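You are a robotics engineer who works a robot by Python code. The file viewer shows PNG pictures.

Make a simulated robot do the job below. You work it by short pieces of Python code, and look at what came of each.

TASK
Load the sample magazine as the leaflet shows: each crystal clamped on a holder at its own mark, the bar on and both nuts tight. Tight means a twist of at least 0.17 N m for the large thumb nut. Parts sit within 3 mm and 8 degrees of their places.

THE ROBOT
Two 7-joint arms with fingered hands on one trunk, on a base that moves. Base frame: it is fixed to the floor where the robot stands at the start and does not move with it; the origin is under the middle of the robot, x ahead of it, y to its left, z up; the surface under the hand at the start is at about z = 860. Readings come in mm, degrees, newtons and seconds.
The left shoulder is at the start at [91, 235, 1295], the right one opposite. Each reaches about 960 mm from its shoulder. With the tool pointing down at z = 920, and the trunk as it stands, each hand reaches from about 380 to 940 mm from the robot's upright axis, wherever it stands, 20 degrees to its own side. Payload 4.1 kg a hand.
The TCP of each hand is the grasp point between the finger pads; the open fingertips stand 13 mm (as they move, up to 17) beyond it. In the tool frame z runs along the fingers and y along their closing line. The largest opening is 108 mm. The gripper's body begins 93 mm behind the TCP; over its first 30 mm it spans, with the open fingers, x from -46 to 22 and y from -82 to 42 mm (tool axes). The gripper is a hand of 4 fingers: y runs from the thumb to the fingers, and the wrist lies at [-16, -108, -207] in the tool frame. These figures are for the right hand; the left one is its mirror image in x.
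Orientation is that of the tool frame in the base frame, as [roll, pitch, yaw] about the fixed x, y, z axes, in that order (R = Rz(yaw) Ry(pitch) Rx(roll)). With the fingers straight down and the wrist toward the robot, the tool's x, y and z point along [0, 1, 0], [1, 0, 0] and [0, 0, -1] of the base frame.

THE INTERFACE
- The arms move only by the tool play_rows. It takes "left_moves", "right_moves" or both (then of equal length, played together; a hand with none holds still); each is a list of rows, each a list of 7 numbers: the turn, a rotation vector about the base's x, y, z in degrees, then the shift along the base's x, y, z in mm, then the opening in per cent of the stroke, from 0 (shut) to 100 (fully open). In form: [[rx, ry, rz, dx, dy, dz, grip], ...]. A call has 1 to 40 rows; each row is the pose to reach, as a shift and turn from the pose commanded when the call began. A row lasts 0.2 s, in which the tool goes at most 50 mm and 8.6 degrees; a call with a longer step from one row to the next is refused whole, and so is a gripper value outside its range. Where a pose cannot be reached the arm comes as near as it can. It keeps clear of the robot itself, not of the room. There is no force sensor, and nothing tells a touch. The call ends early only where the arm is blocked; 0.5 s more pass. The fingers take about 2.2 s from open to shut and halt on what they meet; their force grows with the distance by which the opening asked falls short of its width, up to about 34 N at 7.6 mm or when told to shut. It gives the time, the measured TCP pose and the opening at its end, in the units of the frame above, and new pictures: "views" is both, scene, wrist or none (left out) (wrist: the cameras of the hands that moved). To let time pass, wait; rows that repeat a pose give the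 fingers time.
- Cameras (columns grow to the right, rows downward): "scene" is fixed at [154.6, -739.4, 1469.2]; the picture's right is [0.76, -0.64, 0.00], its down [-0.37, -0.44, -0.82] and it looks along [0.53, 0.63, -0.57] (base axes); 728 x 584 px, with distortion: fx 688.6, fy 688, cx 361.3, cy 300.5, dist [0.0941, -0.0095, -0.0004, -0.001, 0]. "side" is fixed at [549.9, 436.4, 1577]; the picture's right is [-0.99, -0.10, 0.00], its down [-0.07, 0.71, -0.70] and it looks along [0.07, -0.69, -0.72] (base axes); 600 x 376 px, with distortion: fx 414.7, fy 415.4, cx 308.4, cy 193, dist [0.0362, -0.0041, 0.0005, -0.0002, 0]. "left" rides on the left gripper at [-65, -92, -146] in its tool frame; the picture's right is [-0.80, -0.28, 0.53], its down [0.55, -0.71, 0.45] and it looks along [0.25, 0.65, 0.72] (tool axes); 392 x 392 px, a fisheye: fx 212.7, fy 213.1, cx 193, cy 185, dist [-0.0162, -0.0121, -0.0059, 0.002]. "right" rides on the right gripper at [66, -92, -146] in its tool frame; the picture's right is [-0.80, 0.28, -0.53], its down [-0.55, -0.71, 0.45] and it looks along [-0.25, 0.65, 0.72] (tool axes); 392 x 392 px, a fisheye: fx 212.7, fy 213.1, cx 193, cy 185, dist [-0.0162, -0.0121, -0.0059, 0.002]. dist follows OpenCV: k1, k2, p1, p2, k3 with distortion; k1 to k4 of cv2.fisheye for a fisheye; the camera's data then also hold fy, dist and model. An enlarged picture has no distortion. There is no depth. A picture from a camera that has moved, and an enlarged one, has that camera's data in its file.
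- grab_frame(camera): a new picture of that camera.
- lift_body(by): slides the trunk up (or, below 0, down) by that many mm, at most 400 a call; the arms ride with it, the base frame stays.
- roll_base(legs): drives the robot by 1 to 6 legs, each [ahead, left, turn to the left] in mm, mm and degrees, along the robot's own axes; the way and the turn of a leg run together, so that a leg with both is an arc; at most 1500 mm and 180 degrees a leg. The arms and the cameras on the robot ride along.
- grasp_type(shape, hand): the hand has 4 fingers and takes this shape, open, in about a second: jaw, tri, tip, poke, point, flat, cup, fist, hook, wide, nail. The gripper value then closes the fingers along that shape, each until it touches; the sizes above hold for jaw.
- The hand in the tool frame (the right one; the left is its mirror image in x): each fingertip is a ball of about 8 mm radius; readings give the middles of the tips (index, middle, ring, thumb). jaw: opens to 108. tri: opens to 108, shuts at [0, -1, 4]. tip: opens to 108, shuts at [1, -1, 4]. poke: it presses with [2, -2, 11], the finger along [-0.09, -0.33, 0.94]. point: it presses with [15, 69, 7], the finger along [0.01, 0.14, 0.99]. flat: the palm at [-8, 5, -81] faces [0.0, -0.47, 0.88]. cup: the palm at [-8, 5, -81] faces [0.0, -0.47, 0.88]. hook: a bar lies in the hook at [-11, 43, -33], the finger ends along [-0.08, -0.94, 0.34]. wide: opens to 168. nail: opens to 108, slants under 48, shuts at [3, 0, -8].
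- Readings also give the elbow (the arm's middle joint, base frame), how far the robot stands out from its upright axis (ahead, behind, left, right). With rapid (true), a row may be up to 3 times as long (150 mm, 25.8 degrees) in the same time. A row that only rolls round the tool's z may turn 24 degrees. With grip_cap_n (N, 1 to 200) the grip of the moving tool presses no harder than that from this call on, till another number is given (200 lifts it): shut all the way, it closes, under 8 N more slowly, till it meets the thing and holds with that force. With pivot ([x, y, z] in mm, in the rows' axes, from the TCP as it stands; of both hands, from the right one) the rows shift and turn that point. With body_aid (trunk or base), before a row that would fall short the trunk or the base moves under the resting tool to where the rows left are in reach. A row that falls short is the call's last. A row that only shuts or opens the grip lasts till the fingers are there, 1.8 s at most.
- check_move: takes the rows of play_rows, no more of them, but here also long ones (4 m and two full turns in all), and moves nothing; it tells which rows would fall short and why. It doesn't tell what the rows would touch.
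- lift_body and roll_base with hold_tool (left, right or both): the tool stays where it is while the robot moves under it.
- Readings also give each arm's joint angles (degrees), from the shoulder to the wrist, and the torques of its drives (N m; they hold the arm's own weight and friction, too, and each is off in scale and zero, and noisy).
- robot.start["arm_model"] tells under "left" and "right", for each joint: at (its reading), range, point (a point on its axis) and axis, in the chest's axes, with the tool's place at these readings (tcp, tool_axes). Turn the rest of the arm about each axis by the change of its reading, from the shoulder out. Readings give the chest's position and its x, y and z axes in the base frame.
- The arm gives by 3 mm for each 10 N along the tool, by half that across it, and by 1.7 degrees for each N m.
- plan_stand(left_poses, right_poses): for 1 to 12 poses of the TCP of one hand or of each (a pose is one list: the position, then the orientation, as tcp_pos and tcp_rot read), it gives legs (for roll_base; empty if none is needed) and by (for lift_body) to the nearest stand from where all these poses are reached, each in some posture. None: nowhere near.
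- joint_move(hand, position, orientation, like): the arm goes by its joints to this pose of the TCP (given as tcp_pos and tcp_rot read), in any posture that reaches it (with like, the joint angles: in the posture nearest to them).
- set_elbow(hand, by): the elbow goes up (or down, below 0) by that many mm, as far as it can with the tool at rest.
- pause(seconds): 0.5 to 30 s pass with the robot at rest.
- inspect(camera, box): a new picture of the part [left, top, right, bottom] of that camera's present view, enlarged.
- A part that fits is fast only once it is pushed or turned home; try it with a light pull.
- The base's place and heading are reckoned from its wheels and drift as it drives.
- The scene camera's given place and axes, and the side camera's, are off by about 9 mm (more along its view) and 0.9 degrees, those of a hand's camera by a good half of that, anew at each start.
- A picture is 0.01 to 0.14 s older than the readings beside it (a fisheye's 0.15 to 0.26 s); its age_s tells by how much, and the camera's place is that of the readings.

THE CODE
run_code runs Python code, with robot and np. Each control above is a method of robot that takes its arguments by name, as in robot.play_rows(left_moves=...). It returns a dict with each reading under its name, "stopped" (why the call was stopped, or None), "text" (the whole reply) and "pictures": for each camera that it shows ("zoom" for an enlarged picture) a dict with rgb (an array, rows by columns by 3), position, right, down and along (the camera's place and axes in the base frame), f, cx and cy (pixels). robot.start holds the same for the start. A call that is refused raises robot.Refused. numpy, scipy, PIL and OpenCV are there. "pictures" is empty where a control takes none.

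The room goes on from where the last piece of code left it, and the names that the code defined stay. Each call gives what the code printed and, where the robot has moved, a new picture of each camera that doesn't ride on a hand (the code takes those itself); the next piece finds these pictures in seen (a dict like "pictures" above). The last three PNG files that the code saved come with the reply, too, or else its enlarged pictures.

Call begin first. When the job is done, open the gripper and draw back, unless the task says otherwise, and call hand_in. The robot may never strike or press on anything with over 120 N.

Request:
begin()

```text
The code runs in /workdir/runs/start0.
t: 0.0
left_tcp_pos: [618.6, 60.6, 1173.8]
left_tcp_rot: [-179.8, -0.1, 90.0]
left_opening: 107.3
left_shape: jaw
left_fingertips: [[-8.4, 62.4, 3.7], [9.9, 61.5, 3.9], [27.8, 61.3, 0.2], [6.5, -61.1, 1.8]]
left_joint angles: [71.0, 39.3, -50.3, 121.9, 50.6, -107.1, 80.7]
left_joint torques: [21.75, 5.05, 9.48, 0.7, -1.71, 0.37, 0.14]
left_elbow: [440.6, 381.3, 1236.3]
right_tcp_pos: [487.7, -466.0, 1172.4]
right_tcp_rot: [-180.0, -0.1, 90.0]
right_opening: 107.9
right_shape: jaw
right_fingertips: [[8.9, 60.4, 4.2], [-9.7, 62.2, 3.6], [-27.9, 61.5, 0.2], [-6.8, -61.8, 2.4]]
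right_joint angles: [-2.9, 146.6, -34.4, 127.1, 20.2, 3.3, 112.7]
right_joint torques: [7.82, 18.21, 5.42, -4.0, 0.31, -0.27, 0.01]
right_elbow: [105.4, -468.1, 1591.0]
trunk travel left (down, up): [-787.0, 153.0]
robot x, y, heading: [-0.2, 3.2, 0.1]
stands out: [701.0, 289.0, 452.0, 564.0]
chest position: [4.2, -1.3, 1280.4]
chest axes: [[1.0, 0.0, -0.0034], [0.0, 1.0, 0.0012], [0.0034, -0.0012, 1.0]]
at 0 s; pictures: scene, side
```

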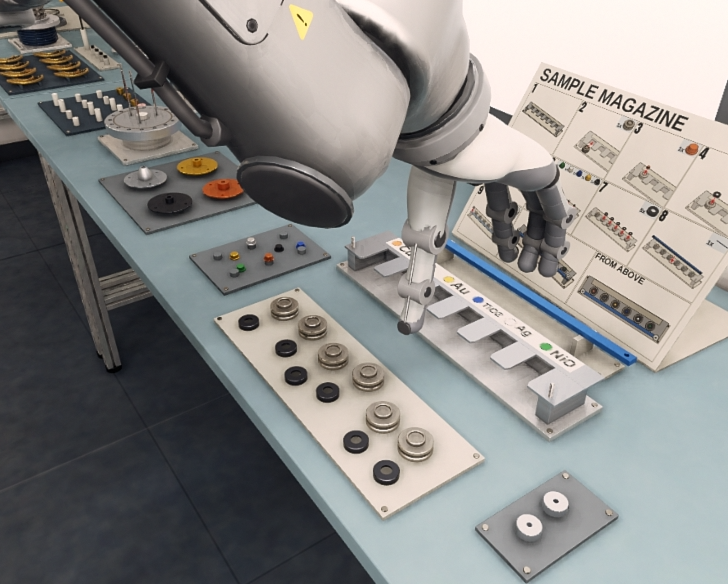

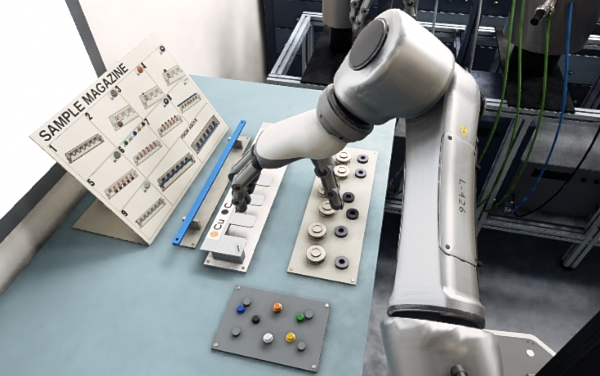

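```python
from PIL import Image
import time
print(robot.start.keys())
print(robot.start['arm_model'])
r=robot.inspect(camera='side',box=[20,30,240,250])
Image.fromarray(r['pictures']['zoom']['rgb']).save('a.png')
print({k:v for k,v in r['pictures']['zoom'].items() if k!='rgb'}, r['pictures']['zoom']['rgb'].shape)
for c in ['left','right']:
    r=robot.grab_frame(camera=c)
    print({k:v for k,v in r['pictures'][c].items() if k!='rgb'})
    Image.fromarray(r['pictures'][c]['rgb']).resize((784,784)).save(c+'.png')
```

```text
dict_keys(['stopped', 'text', 't', 'left_tcp_pos', 'left_tcp_rot', 'left_opening', 'left_shape', 'left_fingertips', 'left_joint angles', 'left_joint torques', 'left_elbow', 'right_tcp_pos', 'right_tcp_rot', 'right_opening', 'right_shape', 'right_fingertips', 'right_joint angles', 'right_joint torques', 'right_elbow', 'trunk travel left (down, up)', 'robot x, y, heading', 'stands out', 'chest position', 'chest axes', 'pictures', 'arm_model'])
{'left': {'at': [70.99, 39.27, -50.31, 121.92, 50.62, -107.11, 80.7], 'range': [[-66.0, 170.0], [-23.0, 147.0], [-147.0, 147.0], [2.0, 144.0], [-164.0, 164.0], [-115.0, 115.0], [-172.0, 172.0]], 'point': [[65.6, 167.1, 0.3], [86.1, 236.4, 14.3], [186.8, 287.9, -5.7], [437.0, 381.8, -43.8], [462.6, 280.3, -9.1], [501.2, 79.3, 103.7], [534.6, 79.2, 60.0]], 'axis': [[0.001, -0.9557, -0.2944], [0.3227, -0.2783, 0.9047], [-0.8767, -0.4481, 0.1748], [-0.0205, -0.3283, -0.9444], [0.0557, 0.9427, -0.3289], [-0.7846, -0.1624, -0.5984], [-0.6066, 0.0011, 0.795]], 'slides': [False, False, False, False, False, False, False], 'tcp': [610.7, 62.8, -102.6], 'tool_axes': [[0.0, 1.0, -0.0014], [1.0, 0.0, 0.006], [0.006, -0.0014, -1.0]]}, 'right': {'at': [-2.89, 146.56, -34.42, 127.09, 20.19, 3.31, 112.67], 'range': [[-66.0, 170.0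], [-23.0, 147.0], [-147.0, 147.0], [2.0, 144.0], [-164.0, 164.0], [-115.0, 115.0], [-172.0, 172.0]], 'point': [[65.6, -164.2, 0.7], [64.5, -237.8, 0.8], [67.9, -301.0, 96.7], [101.0, -463.7, 309.4], [182.8, -492.5, 241.3], [370.5, -479.6, 102.6], [403.8, -479.6, 58.8]], 'axis': [[-0.001, -0.955, 0.2966], [-0.9989, 0.015, 0.0448], [0.0291, -0.5503, 0.8345], [0.5953, 0.6802, 0.4278], [0.6229, -0.0544, -0.7804], [0.7338, 0.3861, 0.5589], [0.6063, -0.0011, -0.7953]], 'slides': [False, False, False, False, False, False, False], 'tcp': [479.9, -463.6, -103.8], 'tool_axes': [[0.0001, 1.0, -0.0013], [1.0, -0.0001, 0.0056], [0.0056, -0.0013, -1.0]]}}
{'position': array([ 549.9,  436.4, 1577. ]), 'right': array([-0.995 , -0.1003,  0.    ]), 'down': array([-0.072 ,  0.7143, -0.6961]), 'along': array([ 0.0698, -0.6926, -0.718 ]), 'f': 714.3, 'cx': 527.9, 'cy': 278.6, 'age_s': 0.094} (377, 600, 3)
{'position': array([ 527.6,   -6.8, 1320.4]), 'right': array([-0.284 , -0.7972, -0.5328]), 'down': array([-0.706 ,  0.5499, -0.4464]), 'along': array([ 0.6488,  0.2493, -0.719 ]), 'f': 212.7, 'cx': 193.0, 'cy': 185.0, 'fy': 213.1, 'dist': array([-0.0162, -0.0121, -0.0059,  0.002 ]), 'model': 'fisheye', 'age_s': 0.215}
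{'position': array([ 396. , -401.1, 1317. ]), 'right': array([ 0.2836, -0.7983,  0.5314]), 'down': array([-0.7066, -0.5486, -0.447 ]), 'along': array([ 0.6483, -0.2488, -0.7196]), 'f': 212.7, 'cx': 193.0, 'cy': 185.0, 'fy': 213.1, 'dist': array([-0.0162, -0.0121, -0.0059,  0.002 ]), 'model': 'fisheye', 'age_s': 0.217}
at 0 s; pictures: a.png, left.png, right.png
```

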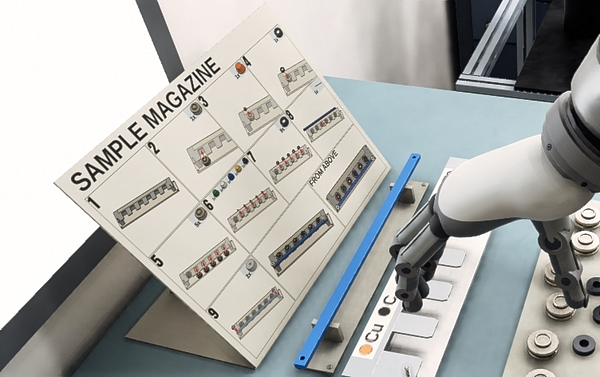

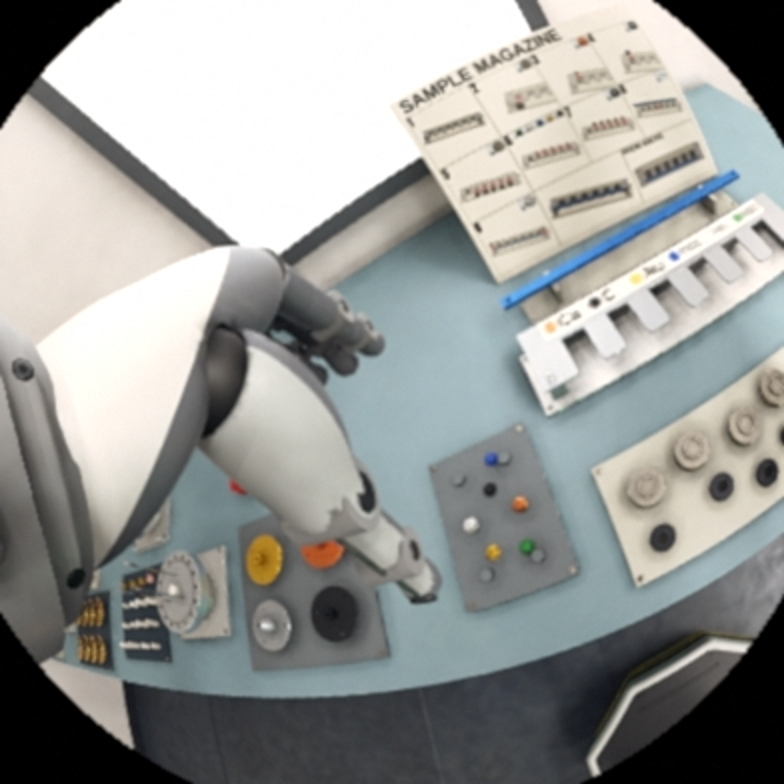

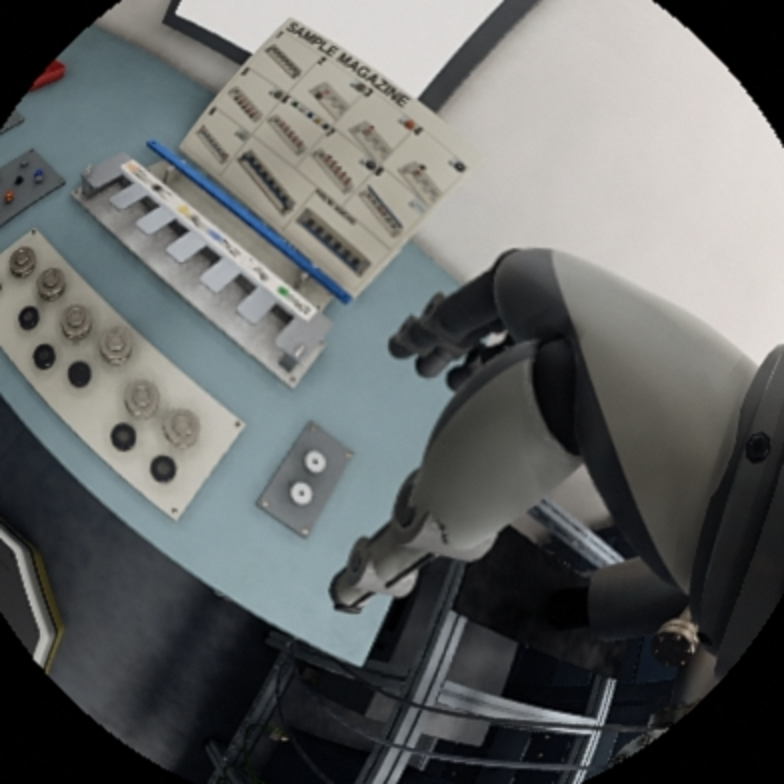

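```python
def zoom(cam,box,name=None):
    r=robot.inspect(camera=cam,box=box)
    p=r['pictures']['zoom']
    if name: Image.fromarray(p['rgb']).save(name)
    return p
p=zoom('left',[195,5,365,145],'a.png'); print(p['rgb'].shape)
p=zoom('right',[85,5,245,155],'b.png')
p=zoom('scene',[560,60,728,230],'c.png'); print(p['rgb'].shape)
```

```text
(392, 392, 3)
(581, 728, 3)
at 0 s; pictures: a.png, b.png, c.png
```

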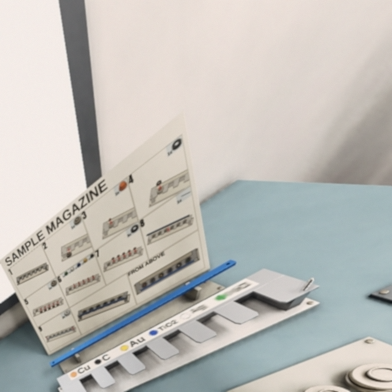

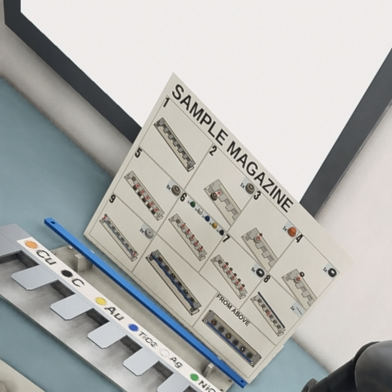

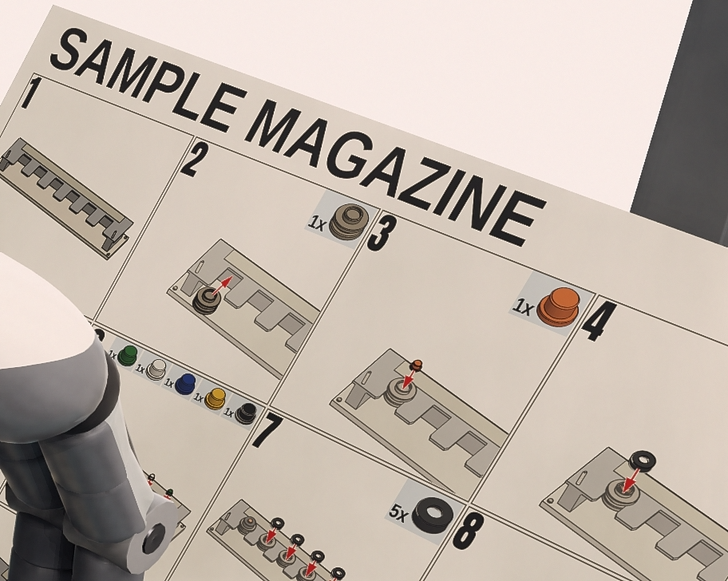

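```python
import cv2
from scipy.spatial.transform import Rotation as Rot
np.set_printoptions(precision=2,suppress=True,linewidth=160)
def ray(p,uv):
    uv=np.array(uv,float).reshape(-1,1,2)
    K=np.array([[p['f'],0,p['cx']],[0,p.get('fy',p['f']),p['cy']],[0,0,1]])
    if p.get('model')=='fisheye':
        n=cv2.fisheye.undistortPoints(uv,K,np.array(p['dist'],float))
    elif 'dist' in p:
        n=cv2.undistortPoints(uv,K,np.array(p['dist'],float))
    else:
        n=(uv-[p['cx'],p['cy']])/p['f']
    n=n.reshape(-1,2)
    d=n[:,:1]*p['right']+n[:,1:]*p['down']+p['along']
    return d/np.linalg.norm(d,axis=1,keepdims=True)
def onz(p,uv,z):
    d=ray(p,uv); t=(z-p['position'][2])/d[:,2]
    return p['position']+d*t[:,None]
def proj(p,X):
    X=np.array(X,float).reshape(-1,3)-p['position']
    c=np.stack([X@p['right'],X@p['down'],X@p['along']],1)
    K=np.array([[p['f'],0,p['cx']],[0,p.get('fy',p['f']),p['cy']],[0,0,1]])
    if p.get('model')=='fisheye':
        return cv2.fisheye.projectPoints(c.reshape(-1,1,3),np.zeros(3),np.zeros(3),K,np.array(p['dist'],float))[0].reshape(-1,2)
    return cv2.projectPoints(c.reshape(-1,1,3),np.zeros(3),np.zeros(3),K,np.array(p.get('dist',np.zeros(5)),float))[0].reshape(-1,2)
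S0=robot.start['pictures']['scene']; D0=robot.start['pictures']['side']
print({k:v for k,v in S0.items() if k!='rgb'})
pts={'mag corner near right':(548,437),'mag far right':(602,407),'mag near left':(336,266),'tray near right':(384,517),'tray far right':(485,458),'tray near left':(214,318),'nut1':(527,530),'nut2':(555,507),'crystal tray':(260,262),'bar right':(634,362), 'leaflet br':(657,370)}
for k,v in pts.items(): print(k,onz(S0,v,865))
pts={'mag near left':(247,271),'mag far left':(204,264),'tray near left':(356,284),'tray far left':(287,271),'crystal tray':(272,325),'bar l':(175,243),'bar r':(243,122),'leaflet bl':(150,245),'leaflet br':(229,128)}
for k,v in pts.items(): print(k,onz(D0,v,865))
```

```text
{'position': array([ 154.6, -739.4, 1469.2]), 'right': array([ 0.76, -0.64,  0.  ]), 'down': array([-0.37, -0.44, -0.82]), 'along': array([ 0.53,  0.63, -0.57]), 'f': 688.6, 'cx': 361.3, 'cy': 300.5, 'fy': 688.0, 'dist': array([ 0.09, -0.01, -0.  , -0.  ,  0.  ]), 'model': 'radial', 'age_s': 0.075}
mag corner near right [[ 701.91 -434.35  865.  ]]
mag far right [[ 794.95 -445.09  865.  ]]
mag near left [[748.42  30.2  865.  ]]
tray near right [[ 476.25 -394.97  865.  ]]
tray far right [[ 619.54 -408.81  865.  ]]
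tray near left [[520.07  31.91 865.  ]]
nut1 [[ 578.94 -500.78  865.  ]]
nut2 [[ 624.82 -501.37  865.  ]]
crystal tray [[659.21 121.6  865.  ]]
bar right [[ 902.89 -421.65  865.  ]]
leaflet br [[ 911.1  -449.77  865.  ]]
mag near left [[720.5  -20.13 865.  ]]
mag far left [[811.31 -28.17 865.  ]]
tray near left [[500.9  -12.02 865.  ]]
tray far left [[640.16 -28.09 865.  ]]
crystal tray [[651.57  88.96 865.  ]]
bar l [[887.35 -74.4  865.  ]]
bar r [[ 833.53 -512.62  865.  ]]
leaflet bl [[938.06 -64.2  865.  ]]
leaflet br [[ 866.75 -480.93  865.  ]]
at 0 s; pictures: none, as the robot has not moved
```

```python
ST={'r':robot.start}
def RR(rpy): return Rot.from_euler('xyz',rpy,degrees=True)
def pose(h,r=None):
    r=r or ST['r']
    return np.array(r[h+'_tcp_pos'],float),RR(r[h+'_tcp_rot'])
CMD={h:pose(h) for h in ['left','right']}
GR={'left':100,'right':100}
def upd(r):
    if 'left_tcp_pos' in r: ST['r']=r
    return r
def mkrows(h,wps,step=40,astep=7):
    # wps: list of (pos,rot,grip) absolute
    p0,R0=CMD[h]; rows=[]; pp,Rp=p0,R0
    for w in wps:
        p,R,g=w[:3]
        st=w[3] if len(w)>3 else step
        p=np.array(p,float)
        dv=(R*Rp.inv()).as_rotvec()
        n=max(1,int(np.ceil(np.linalg.norm(p-pp)/st-1e-6)),int(np.ceil(np.degrees(np.linalg.norm(dv))/astep-1e-6)))
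        for i in range(1,n+1):
            Ri=Rot.from_rotvec(dv*i/n)*Rp; pi=pp+(p-pp)*i/n
            rows.append((pi,Ri,g))
        pp,Rp=p,R
    return rows
def rel(h,rows):
    p0,R0=CMD[h]
    return [[float(x) for x in list(np.degrees((R*R0.inv()).as_rotvec()))+list(p-p0)+[g]] for p,R,g in rows]
def play(h,wps,step=40,astep=7,quiet=False,**kw):
    rows=mkrows(h,wps,step,astep)
    while rows:
        ch,rows=rows[:40],rows[40:]
        r=upd(robot.play_rows(**{h+'_moves':rel(h,ch)},**kw))
        GR[h]=ch[-1][2]
        if r['stopped']:
            print('STOPPED',r['stopped']); print(r['text']); CMD[h]=pose(h); return r
        CMD[h]=(ch[-1][0],ch[-1][1])
    if not quiet: show(h)
    return r
def show(h):
    p,R=pose(h); r=ST['r']
    print(h,'t',r['t'],'pos',p,'rot',r[h+'_tcp_rot'],'open',r[h+'_opening'],'err',p-CMD[h][0],np.degrees((R*CMD[h][1].inv()).as_rotvec()))
def go(h,p=None,R=None,g=None,d=None,**kw):
    p=CMD[h][0] if p is None else np.array(p,float)
    if d is not None: p=p+np.array(d,float)
    return play(h,[(p,CMD[h][1] if R is None else R,GR[h] if g is None else g)],**kw)
def chk(h,wps):
    rows=[(np.array(w[0],float),w[1],100) for w in wps]
    r=robot.check_move(**{h+'_moves':rel(h,rows)})
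    return r['text']
print(chk('right',[([480,-220,1172],CMD['right'][1])]))
r=go('left',d=[-80,200,0])
r=go('right',d=[-20,250,0])
print(r['text'])
```

```text
right hand would fall short: row 1 (row 1: joint 2, 7 at its end (1 is at the shoulder); short by 185.0 mm and 0.0 degrees; another posture of the arm reaches the last pose; with body_aid the robot looks for a place from which the rows are in reach)
right fingertips at the last pose, as now bent (base frame): [[540.0, -210.0, 1169.0], [541.0, -229.0, 1169.0], [541.0, -247.0, 1173.0], [418.0, -226.0, 1171.0]]
left t 1.8 pos [ 538.2  258.7 1168.7] rot [-179.7, 0.0, 89.9] open 107.3 err [-0.4 -1.9 -5.1] [-0.1  0.1 -0.1]
right t 3.8 pos [ 482.  -397.8 1172.4] rot [179.8, -0.6, 90.6] open 107.9 err [  14.3 -181.8    0. ] [ 0.5 -0.2  0.6]
t: 3.8
left_tcp_pos: [538.9, 260.0, 1172.1]
left_tcp_rot: [-179.8, -0.1, 90.0]
left_opening: 107.3
left_shape: jaw
left_fingertips: [[-8.4, 62.4, 3.7], [9.6, 62.2, 4.5], [27.8, 61.3, 0.2], [6.5, -61.1, 1.8]]
left_joint angles: [54.1, 75.2, -37.1, 142.1, 63.0, -91.3, 74.2]
left_joint torques: [14.84, 9.17, 8.89, -1.27, -1.77, 0.5, 0.14]
left_elbow: [278.5, 569.0, 1278.7]
right_tcp_pos: [482.0, -397.8, 1172.4]
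right_tcp_rot: [179.8, -0.6, 90.6]
right_opening: 107.9
right_shape: jaw
right_fingertips: [[8.9, 60.4, 4.2], [-9.7, 62.2, 3.6], [-27.9, 61.5, 0.2], [-6.8, -61.8, 2.4]]
right_joint angles: [-3.9, 147.0, -24.8, 124.0, -34.8, 7.9, 173.6]
right_joint torques: [7.92, 16.34, 5.3, -4.0, 0.86, -0.98, 0.06]
right_elbow: [113.6, -462.5, 1591.1]
right hand out of reach, approached as far as the arm can: row 3 (row 3: joint 2, 7 at its end (1 is at the shoulder); short by 40.0 mm and 1.0 degrees)
right joints allow a turn about the tool's z of: [0.0, -40.0]
trunk travel left (down, up): [-787.0, 153.0]
robot x, y, heading: [-0.2, 3.2, 0.1]
stands out: [621.0, 289.0, 640.0, 547.0]
chest position: [2.8, 0.0, 1279.8]
chest axes: [[1.0, 0.0, -0.0027], [0.0, 1.0, 0.0002], [0.0027, -0.0002, 1.0]]
at 4 s; pictures: scene, side
```

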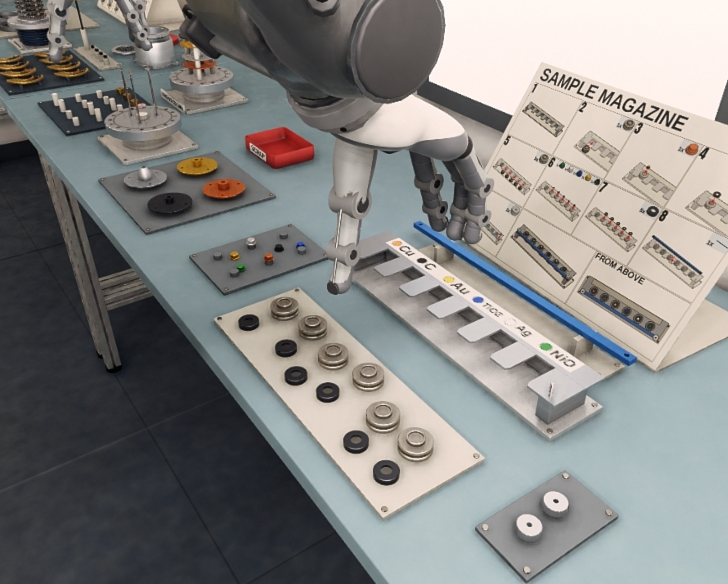

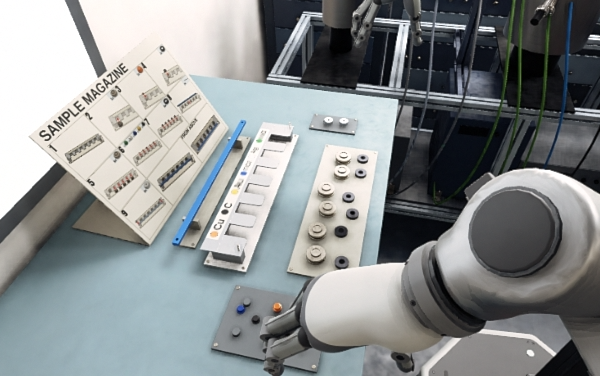

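```python
CMD['right']=pose('right')
p=zoom('scene',[570,105,728,230],'a.png')
p=zoom('scene',[480,140,640,270],'b.png')
p=zoom('scene',[570,200,728,350],'c.png')
```

```text
at 4 s; pictures: a.png, b.png, c.png
```

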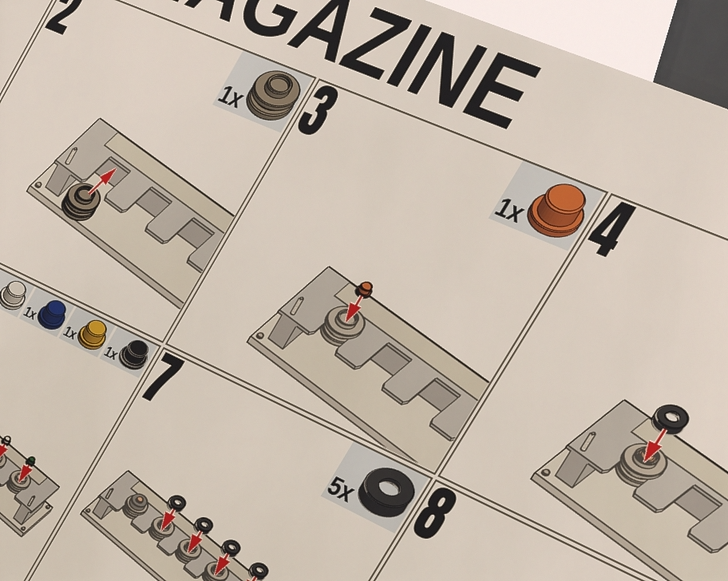

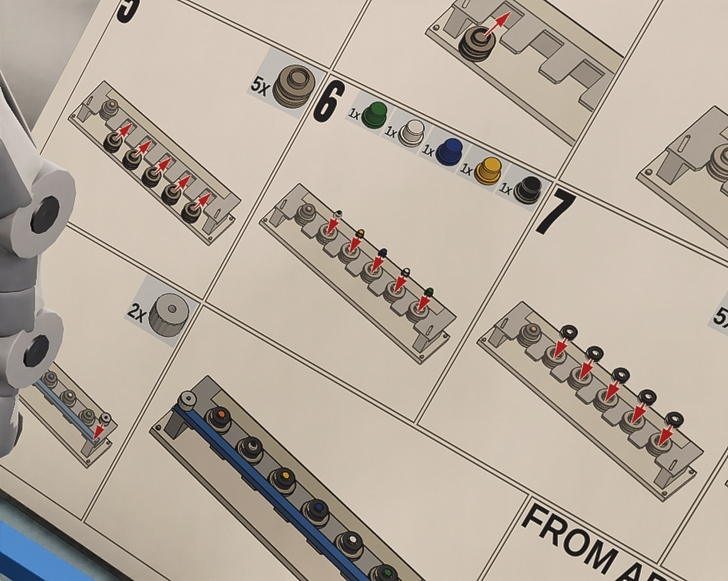

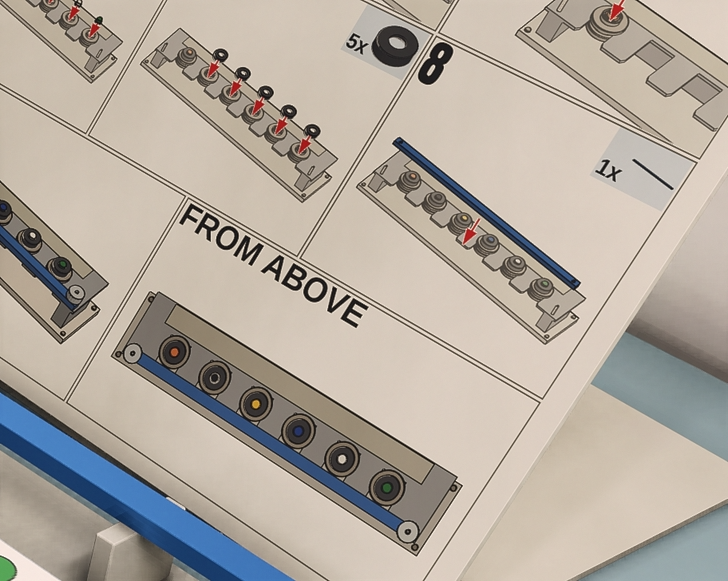

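```python
p=zoom('scene',[470,195,600,300],'a.png')
p=zoom('scene',[440,280,640,445],'b.png')
p=zoom('scene',[310,380,460,500],'c.png')
```

```text
at 4 s; pictures: a.png, b.png, c.png
```

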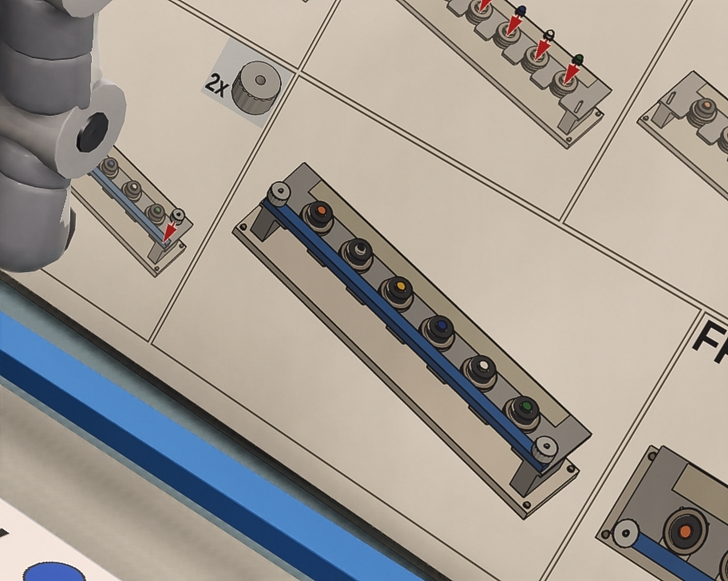

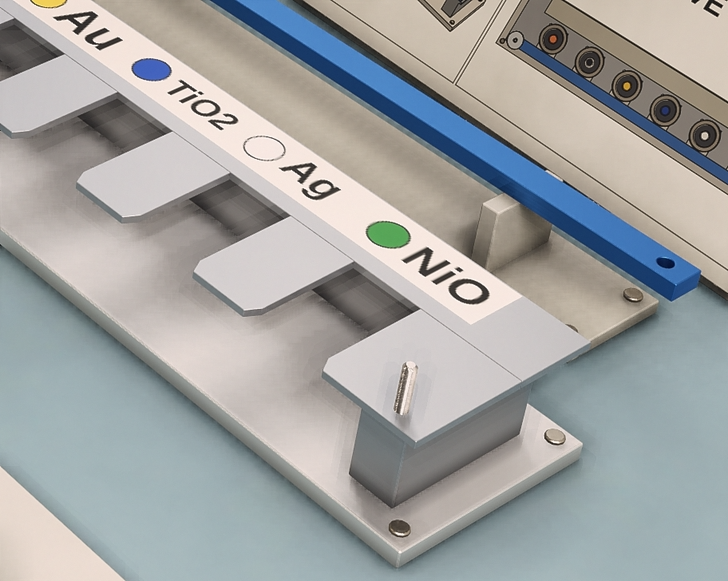

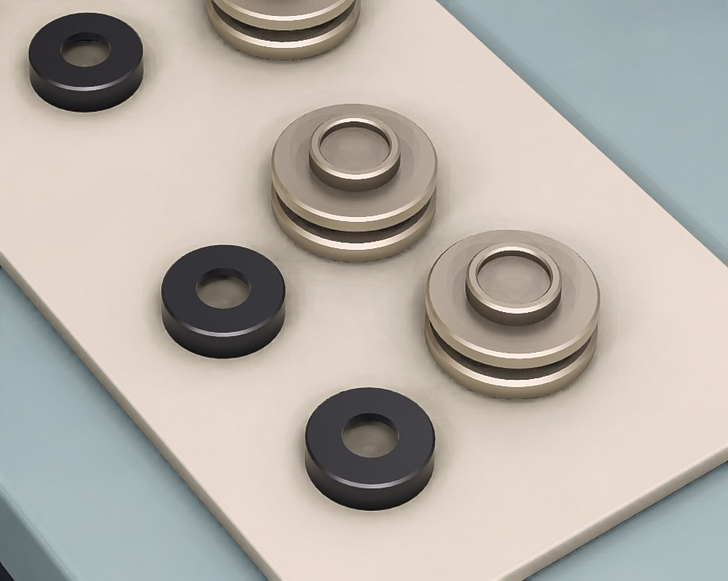

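```python
p=zoom('scene',[200,210,330,300],'a.png')
p=zoom('scene',[480,470,620,580],'b.png')
p=zoom('side',[140,30,230,110],'c.png')
```

```text
at 4 s; pictures: a.png, b.png, c.png
```

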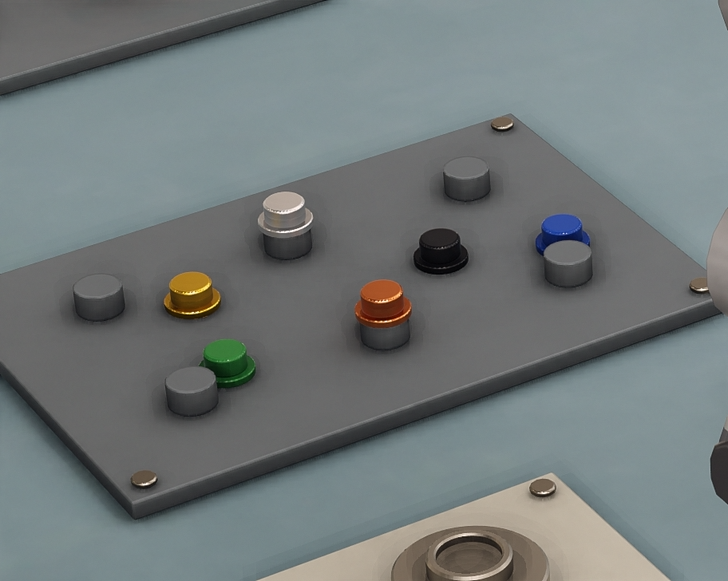

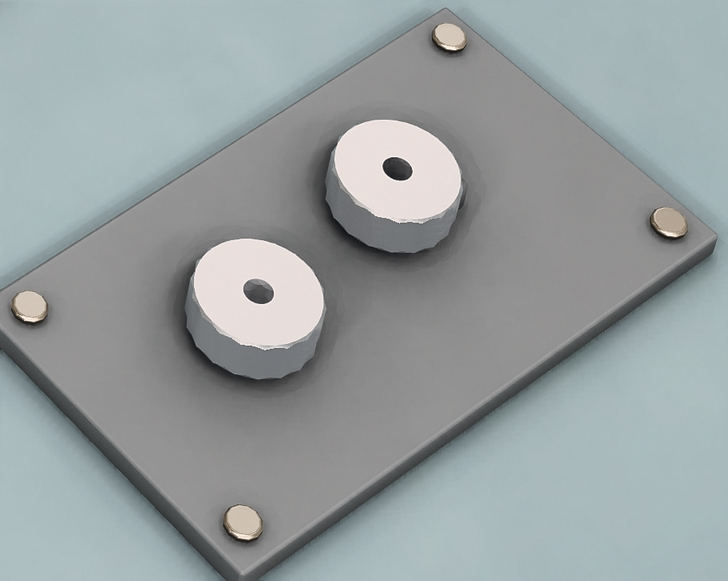

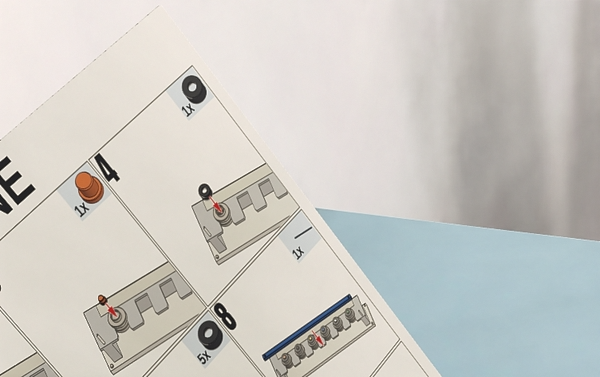

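```python
p=zoom('side',[170,200,290,280],'a.png')
p=zoom('side',[215,110,315,175],'b.png')
p=zoom('scene',[505,345,625,441],'c.png')
```

```text
at 4 s; pictures: a.png, b.png, c.png
```

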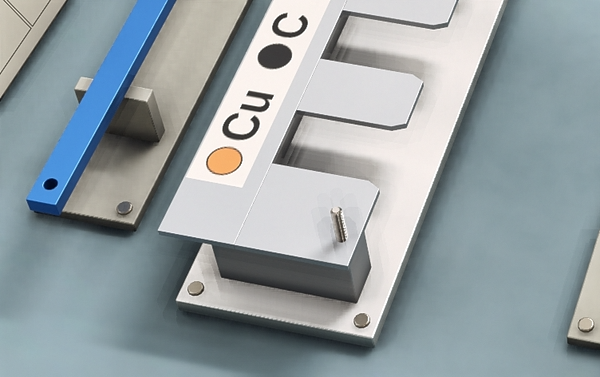

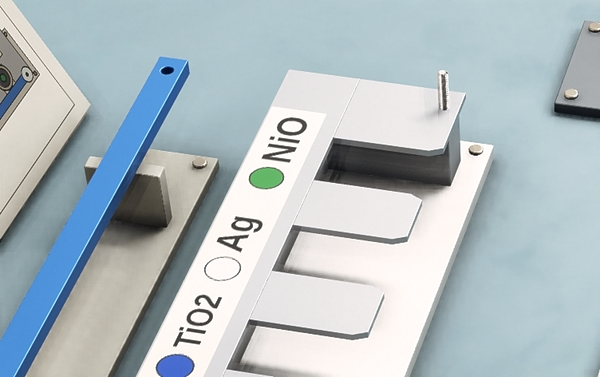

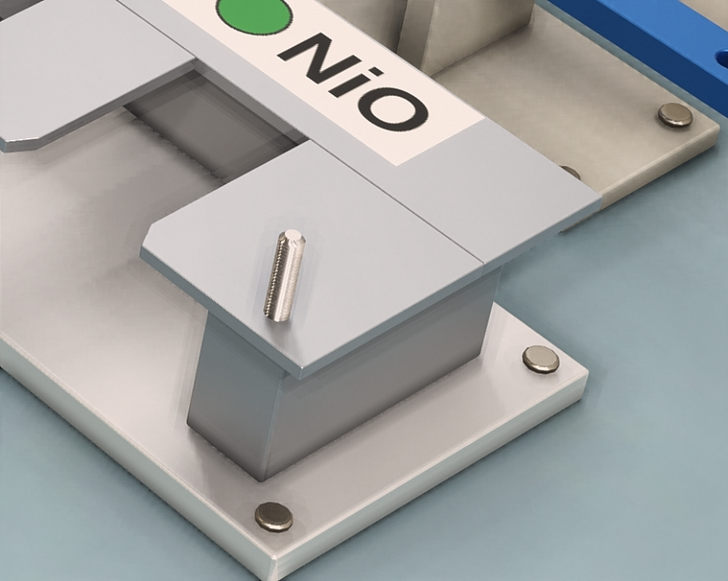

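```python
from scipy.optimize import least_squares
AM=robot.start['arm_model']
def fk(h,q,chest=None):
    m=AM[h]; Rm=np.eye(3); t=np.zeros(3); pts=[]
    for i in range(7):
        a=np.array(m['axis'][i]); a/=np.linalg.norm(a); c=np.array(m['point'][i])
        pts.append(Rm@c+t)
        Ri=Rot.from_rotvec(a*np.radians(q[i]-m['at'][i])).as_matrix()
        t=Rm@(c-Ri@c)+t; Rm=Rm@Ri
    p=Rm@np.array(m['tcp'])+t; Rt=Rm@np.array(m['tool_axes']).T
    cp=np.array(ST['r']['chest position']) if chest is None else np.array(chest,float)
    return p+cp,Rt,np.array(pts)+cp
def ik(h,p,R,q0,chest=None,w=0.02,margin=3):
    lo=np.array(AM[h]['range'])[:,0]+margin; hi=np.array(AM[h]['range'])[:,1]-margin
    q0=np.clip(q0,lo+.01,hi-.01); Rm=R.as_matrix()
    def f(q):
        pp,Rt,_=fk(h,q,chest)
        return np.r_[pp-p,200*Rot.from_matrix(Rt@Rm.T).as_rotvec(),w*(q-q0)]
    s=least_squares(f,q0,bounds=(lo,hi),max_nfev=60)
    return s.x,np.linalg.norm(s.fun[:6])
for h in ['left','right']:
    p,Rt,pts=fk(h,ST['r'][h+'_joint angles']); print(p,Rot.from_matrix(Rt).as_euler('xyz',degrees=True),pose(h)[0]); print(pts)
def tri(obs):
    A=np.zeros((3,3)); b=np.zeros(3)
    for p,uv in obs:
        d=ray(p,uv)[0]; M=np.eye(3)-np.outer(d,d); A+=M; b+=M@p['position']
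    X=np.linalg.solve(A,b)
    return X,[round(float(np.linalg.norm(np.cross(X-p['position'],ray(p,uv)[0]))),2) for p,uv in obs]
for k,(a,b) in {'studR':((553,383),(289,122)),'NiO':((546,346),(259,139)),'Cu':((397,243),(215,234)),'nut':((529,525),(344,121)),'holder6':((415,436),(343,156)),'holder1':((284,303),(316,250)),'barR':((626,355),(243,122))}.items():
    print(k,tri([(S0,a),(D0,b)]))
```

```text
[ 534.65  261.95 1176.03] [179.65   0.    90.  ] [ 538.9  260.  1172.1]
[[  68.4   167.1  1280.1 ]
 [  85.97  238.07 1288.68]
 [ 135.28  341.68 1283.51]
 [ 278.17  570.65 1278.78]
 [ 329.84  476.33 1303.2 ]
 [ 425.13  278.16 1382.34]
 [ 458.54  278.13 1338.65]]
[ 476.55 -395.49 1176.3 ] [179.56  -0.52  90.51] [ 482.  -397.8 1172.4]
[[  68.4  -164.2  1280.5 ]
 [  66.92 -237.79 1280.62]
 [  71.65 -300.28 1376.93]
 [ 110.41 -457.71 1592.62]
 [ 202.15 -478.75 1535.16]
 [ 366.91 -414.53 1382.31]
 [ 400.28 -413.87 1338.57]]
studR (array([ 692.11, -426.82,  944.53]), [7.42, 7.42])
NiO (array([ 759.88, -369.55,  928.54]), [6.38, 6.38])
Cu (array([791.64, -61.96, 929.29]), [6.13, 6.13])
nut (array([ 553.09, -509.89,  897.23]), [8.1, 8.1])
holder6 (array([ 548.56, -356.33,  901.23]), [6.58, 6.58])
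holder1 (array([585.84, -55.13, 908.05]), [1.8, 1.8])
barR (array([ 817.42, -441.17,  926.7 ]), [8.98, 8.98])
at 4 s; pictures: none, as the robot has not moved
```

```python
def Rdown(yaw,tilt=0,tdir=0):
    # tool down with yaw (90 = wrist toward robot), the tool's back leaned by tilt toward direction tdir (deg from +x)
    ax=np.array([-np.sin(np.radians(tdir)),np.cos(np.radians(tdir)),0])
    return Rot.from_rotvec(ax*np.radians(tilt))*RR([180,0,yaw])
rng=np.random.default_rng(0)
def sols(h,p,R,chest=None,n=6):
    out=[]
    rg=np.array(AM[h]['range'])
    for i in range(n):
        q0=rg[:,0]+(rg[:,1]-rg[:,0])*rng.random(7)
        q,e=ik(h,np.array(p,float),R,q0,chest,w=0.002)
        if e<1: out.append(q)
    return out
t0=time.time()
for P,tl in [([740,-200,945],11),([565,-200,895],0),([690,-427,950],11)]:
    for yaw in [60,90,120,150,180,210]:
        s=sols('right',P,Rdown(yaw,tl),n=4)
        print(P,yaw,[list(np.round(q).astype(int).tolist()) for q in s])
print(time.time()-t0)
```

```text
[740, -200, 945] 60 [[107, 29, -144, 87, 88, -37, 110], [104, -18, 144, 64, -121, -37, 16], [102, -20, 138, 63, -115, -40, 14], [101, 36, -130, 87, 79, -48, 108]]
[740, -200, 945] 90 [[61, 43, -53, 67, -122, 69, -146], [66, 45, -62, 67, -117, 65, -143], [87, 46, -105, 66, -89, 43, -138]]
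[740, -200, 945] 120 [[46, 25, -20, 79, 45, -85, 2], [66, 49, -72, 84, 77, -52, 21]]
[740, -200, 945] 150 [[55, 29, -19, 41, -110, 82, 125], [52, 27, -21, 66, 67, -87, -32]]
[740, -200, 945] 180 [[68, 21, -19, 28, 75, -97, -75], [69, 22, -26, 29, 82, -95, -75], [78, 12, 116, 25, 117, 99, 67]]
[740, -200, 945] 210 []
[565, -200, 895] 60 [[110, 26, -144, 107, -125, 46, -27], [41, 47, -67, 122, 19, -100, 106], [64, 53, -78, 111, -142, 87, -73]]
[565, -200, 895] 90 [[62, 62, -98, 124, 18, -64, 103]]
[565, -200, 895] 120 [[31, 57, -54, 122, 34, -58, 41], [60, 67, -95, 121, 22, -39, 71]]
[565, -200, 895] 150 [[75, 67, -111, 116, 49, -15, 30], [100, 52, -134, 102, -161, -4, -99]]
[565, -200, 895] 180 [[99, -13, 144, 105, 109, 94, 10], [102, 43, -141, 90, -161, -30, -118]]
[565, -200, 895] 210 [[74, 56, -91, 93, 129, -57, -88], [52, 50, -62, 71, -68, 78, 81], [100, -9, 144, 95, 88, 93, -6], [80, 53, -116, 77, -27, 55, 62]]
[690, -427, 950] 60 [[90, 63, -117, 72, -94, 46, -117], [102, 2, 144, 95, 112, 35, 115], [91, 63, -120, 72, -93, 44, -117]]
[690, -427, 950] 90 [[81, 71, -108, 93, 74, -35, 52], [41, 12, 24, 81, 4, -99, -14], [67, 72, -86, 93, 70, -45, 47], [68, -5, 93, 89, 140, 86, 110]]
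[690, -427, 950] 120 [[37, 35, 2, 78, 51, -93, -21], [90, 13, 126, 57, -71, -77, -87], [57, 8, 75, 73, 161, 105, 100], [96, 17, 144, 81, 104, 69, 66]]
[690, -427, 950] 150 [[90, 25, 144, 61, 90, 85, 55], [81, 17, 122, 60, 112, 98, 58], [55, 53, -49, 34, -70, 80, 105]]
[690, -427, 950] 180 []
[690, -427, 950] 210 []
13.021263360977173
at 4 s; pictures: none, as the robot has not moved
```

```python
def jm(h,p,R,like=None):
    kw={} if like is None else {'like':[float(x) for x in like]}
    r=upd(robot.joint_move(hand=h,position=[float(x) for x in p],orientation=[float(x) for x in R.as_euler('xyz',degrees=True)],**kw))
    CMD[h]=(np.array(p,float),R)
    if r['stopped']: print('STOPPED',r['stopped']); CMD[h]=pose(h)
    show(h); print(r[h+'_joint angles'],r[h+'_elbow'])
    return r
def play(h,wps,step=40,astep=7,quiet=False,**kw):
    rows=mkrows(h,wps,step,astep)
    while rows:
        ch,rows=rows[:40],rows[40:]
        r=upd(robot.play_rows(**{h+'_moves':rel(h,ch)},**kw))
        GR[h]=ch[-1][2]
        if r['stopped'] or 'out of reach' in r['text']:
            print('STOPPED',r['stopped']); print([l for l in r['text'].split('\n') if h in l and ('reach' in l or 'block' in l or 'tcp' in l or 'joint an' in l or 'back' in l)]); CMD[h]=pose(h)
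            raise RuntimeError('stopped')
        CMD[h]=(ch[-1][0],ch[-1][1])
    if not quiet: show(h)
    return r
q,e=ik('right',np.array([540,-330,1130.]),Rdown(110),np.array([60,62,-75,110,50,-60,55.]));print(q,e,fk('right',q)[2])
r=jm('right',[540,-330,1130],Rdown(110),q)
print(r['text'])
```

```text
[ 64.64  97.15 -66.8  136.26  69.12 -49.15  46.88] 0.007343354523863495 [[  68.4  -164.2  1280.5 ]
 [  88.02 -234.12 1292.52]
 [ 106.02 -344.71 1318.  ]
 [ 179.09 -598.13 1374.98]
 [ 265.09 -531.85 1355.76]
 [ 443.79 -382.36 1336.93]
 [ 474.9  -370.95 1293.  ]]
right t 6.7 pos [ 539.5 -331.2 1130.6] rot [-180.0, 0.1, 109.8] open 107.9 err [-0.5 -1.2  0.6] [-0.09 -0.03 -0.2 ]
[60.7, 97.3, -63.0, 137.3, 67.7, -49.6, 47.8] [177.3, -600.9, 1374.7]
t: 6.7
left_tcp_pos: [538.8, 259.7, 1172.3]
left_tcp_rot: [-179.8, -0.1, 90.0]
left_opening: 107.3
left_shape: jaw
left_fingertips: [[-8.4, 62.4, 3.7], [9.6, 62.2, 4.5], [27.8, 61.3, 0.2], [6.5, -61.1, 1.8]]
left_joint angles: [53.5, 75.2, -37.7, 142.3, 62.1, -90.8, 74.4]
left_joint torques: [14.88, 9.14, 8.87, -1.45, -1.77, 0.52, 0.09]
left_elbow: [279.1, 569.7, 1278.8]
right_tcp_pos: [539.5, -331.2, 1130.6]
right_tcp_rot: [-180.0, 0.1, 109.8]
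right_opening: 107.9
right_shape: jaw
right_fingertips: [[8.9, 60.4, 4.2], [-9.7, 62.2, 3.6], [-27.9, 61.5, 0.2], [-6.8, -61.8, 2.4]]
right_joint angles: [60.7, 97.3, -63.0, 137.3, 67.7, -49.6, 47.8]
right_joint torques: [11.65, 13.14, 11.13, -0.58, -1.41, 0.72, 0.04]
right_elbow: [177.3, -600.9, 1374.7]
trunk travel left (down, up): [-787.0, 153.0]
robot x, y, heading: [-0.2, 3.2, 0.1]
stands out: [623.0, 289.0, 640.0, 681.0]
chest position: [3.4, -0.4, 1285.3]
chest axes: [[1.0, 0.0, -0.003], [0.0, 1.0, 0.0003], [0.003, -0.0003, 1.0]]
at 7 s; pictures: scene, side
```

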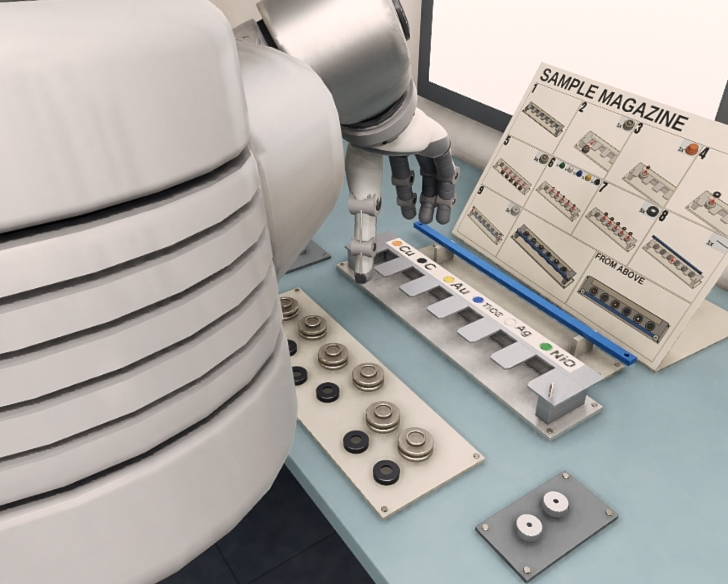

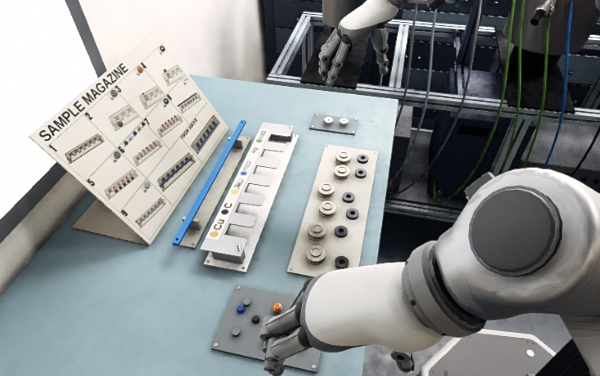

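```python
from PIL import ImageDraw
SZ={'scene':(728,584),'side':(600,376),'left':(392,392),'right':(392,392)}
def grab(c): return robot.grab_frame(camera=c)['pictures'][c]
def zat(cam,X,mag=6,base=None,uv=None):
    if uv is None:
        base=base or ({'scene':S0,'side':D0}.get(cam) or grab(cam))
        uv=proj(base,X)[0]
    W,H=SZ[cam]; w,h=W/mag,H/mag
    l=np.clip(uv[0]-w/2,0,W-w); t=np.clip(uv[1]-h/2,0,H-h)
    p=zoom(cam,[int(round(l)),int(round(t)),int(round(l+w)),int(round(t+h))])
    p['cam']=cam
    return p
def sheet(ims,name,cols=3,size=None):
    ims=[Image.fromarray(i) if isinstance(i,np.ndarray) else i for i in ims]
    if size: ims=[i.resize((size,int(size*i.height/i.width)),Image.LANCZOS) for i in ims]
    w=max(i.width for i in ims); h=max(i.height for i in ims); rows=(len(ims)+cols-1)//cols
    o=Image.new('RGB',(w*min(cols,len(ims)),h*rows))
    for k,i in enumerate(ims): o.paste(i,((k%cols)*w,(k//cols)*h))
    o.save(name)
LM={}
for k,(a,b) in {'NiO':((546,346),(259,139.5)),'Cu':((397,243),(215,234)),'C':((422,260),(225,212)),'Au':((449,280),(235,191)),'Ti':((478,300),(244,173)),'nutA':((529,525),(344,121)),'nutB':((556,502),(328,120)),'barR':((626,355),(243,122)),'barL':((420,224),(179,240))}.items():
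    LM[k]=tri([(S0,a),(D0,b)])[0]
print(LM)
b=grab('right'); ims=[]
for k,X in LM.items():
    p=zat('right',X,base=b); im=Image.fromarray(p['rgb']); d=ImageDraw.Draw(im); u=proj(p,X)[0]; d.ellipse([u[0]-3,u[1]-3,u[0]+3,u[1]+3],outline='red'); d.text((3,3),k,fill='red'); ims.append(im)
    print(k,p['f'],p['cx'],p['cy'],p['along'],p['rgb'].shape)
sheet(ims,'a.png')
Image.fromarray(b['rgb']).resize((784,784)).save('b.png')
```

```text
{'NiO': array([ 760.17, -369.04,  927.74]), 'Cu': array([791.64, -61.96, 929.29]), 'C': array([ 786.57, -122.37,  928.24]), 'Au': array([ 779.41, -185.54,  927.2 ]), 'Ti': array([ 772.69, -245.9 ,  926.61]), 'nutA': array([ 553.09, -509.89,  897.23]), 'nutB': array([ 596.6 , -509.99,  897.24]), 'barR': array([ 817.42, -441.17,  926.7 ]), 'barL': array([859.31, -41.79, 929.27])}
NiO 1235.5 101.1 59.0 [ 0.7  -0.01 -0.72] (392, 392, 3)
Cu 966.6 504.9 605.1 [ 0.7  -0.01 -0.72] (392, 392, 3)
C 1077.1 453.3 539.2 [ 0.7  -0.01 -0.72] (392, 392, 3)
Au 1177.1 384.4 441.5 [ 0.7  -0.01 -0.72] (392, 392, 3)
Ti 1218.6 295.3 321.9 [ 0.7  -0.01 -0.72] (392, 392, 3)
nutA 747.9 195.8 -399.3 [ 0.7  -0.01 -0.72] (392, 392, 3)
nutB 835.4 137.9 -368.0 [ 0.7  -0.01 -0.72] (392, 392, 3)
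barR 1146.7 -65.3 11.4 [ 0.7  -0.01 -0.72] (392, 392, 3)
barL 948.9 429.8 647.3 [ 0.7  -0.01 -0.72] (392, 392, 3)
at 7 s; pictures: a.png, b.png
```

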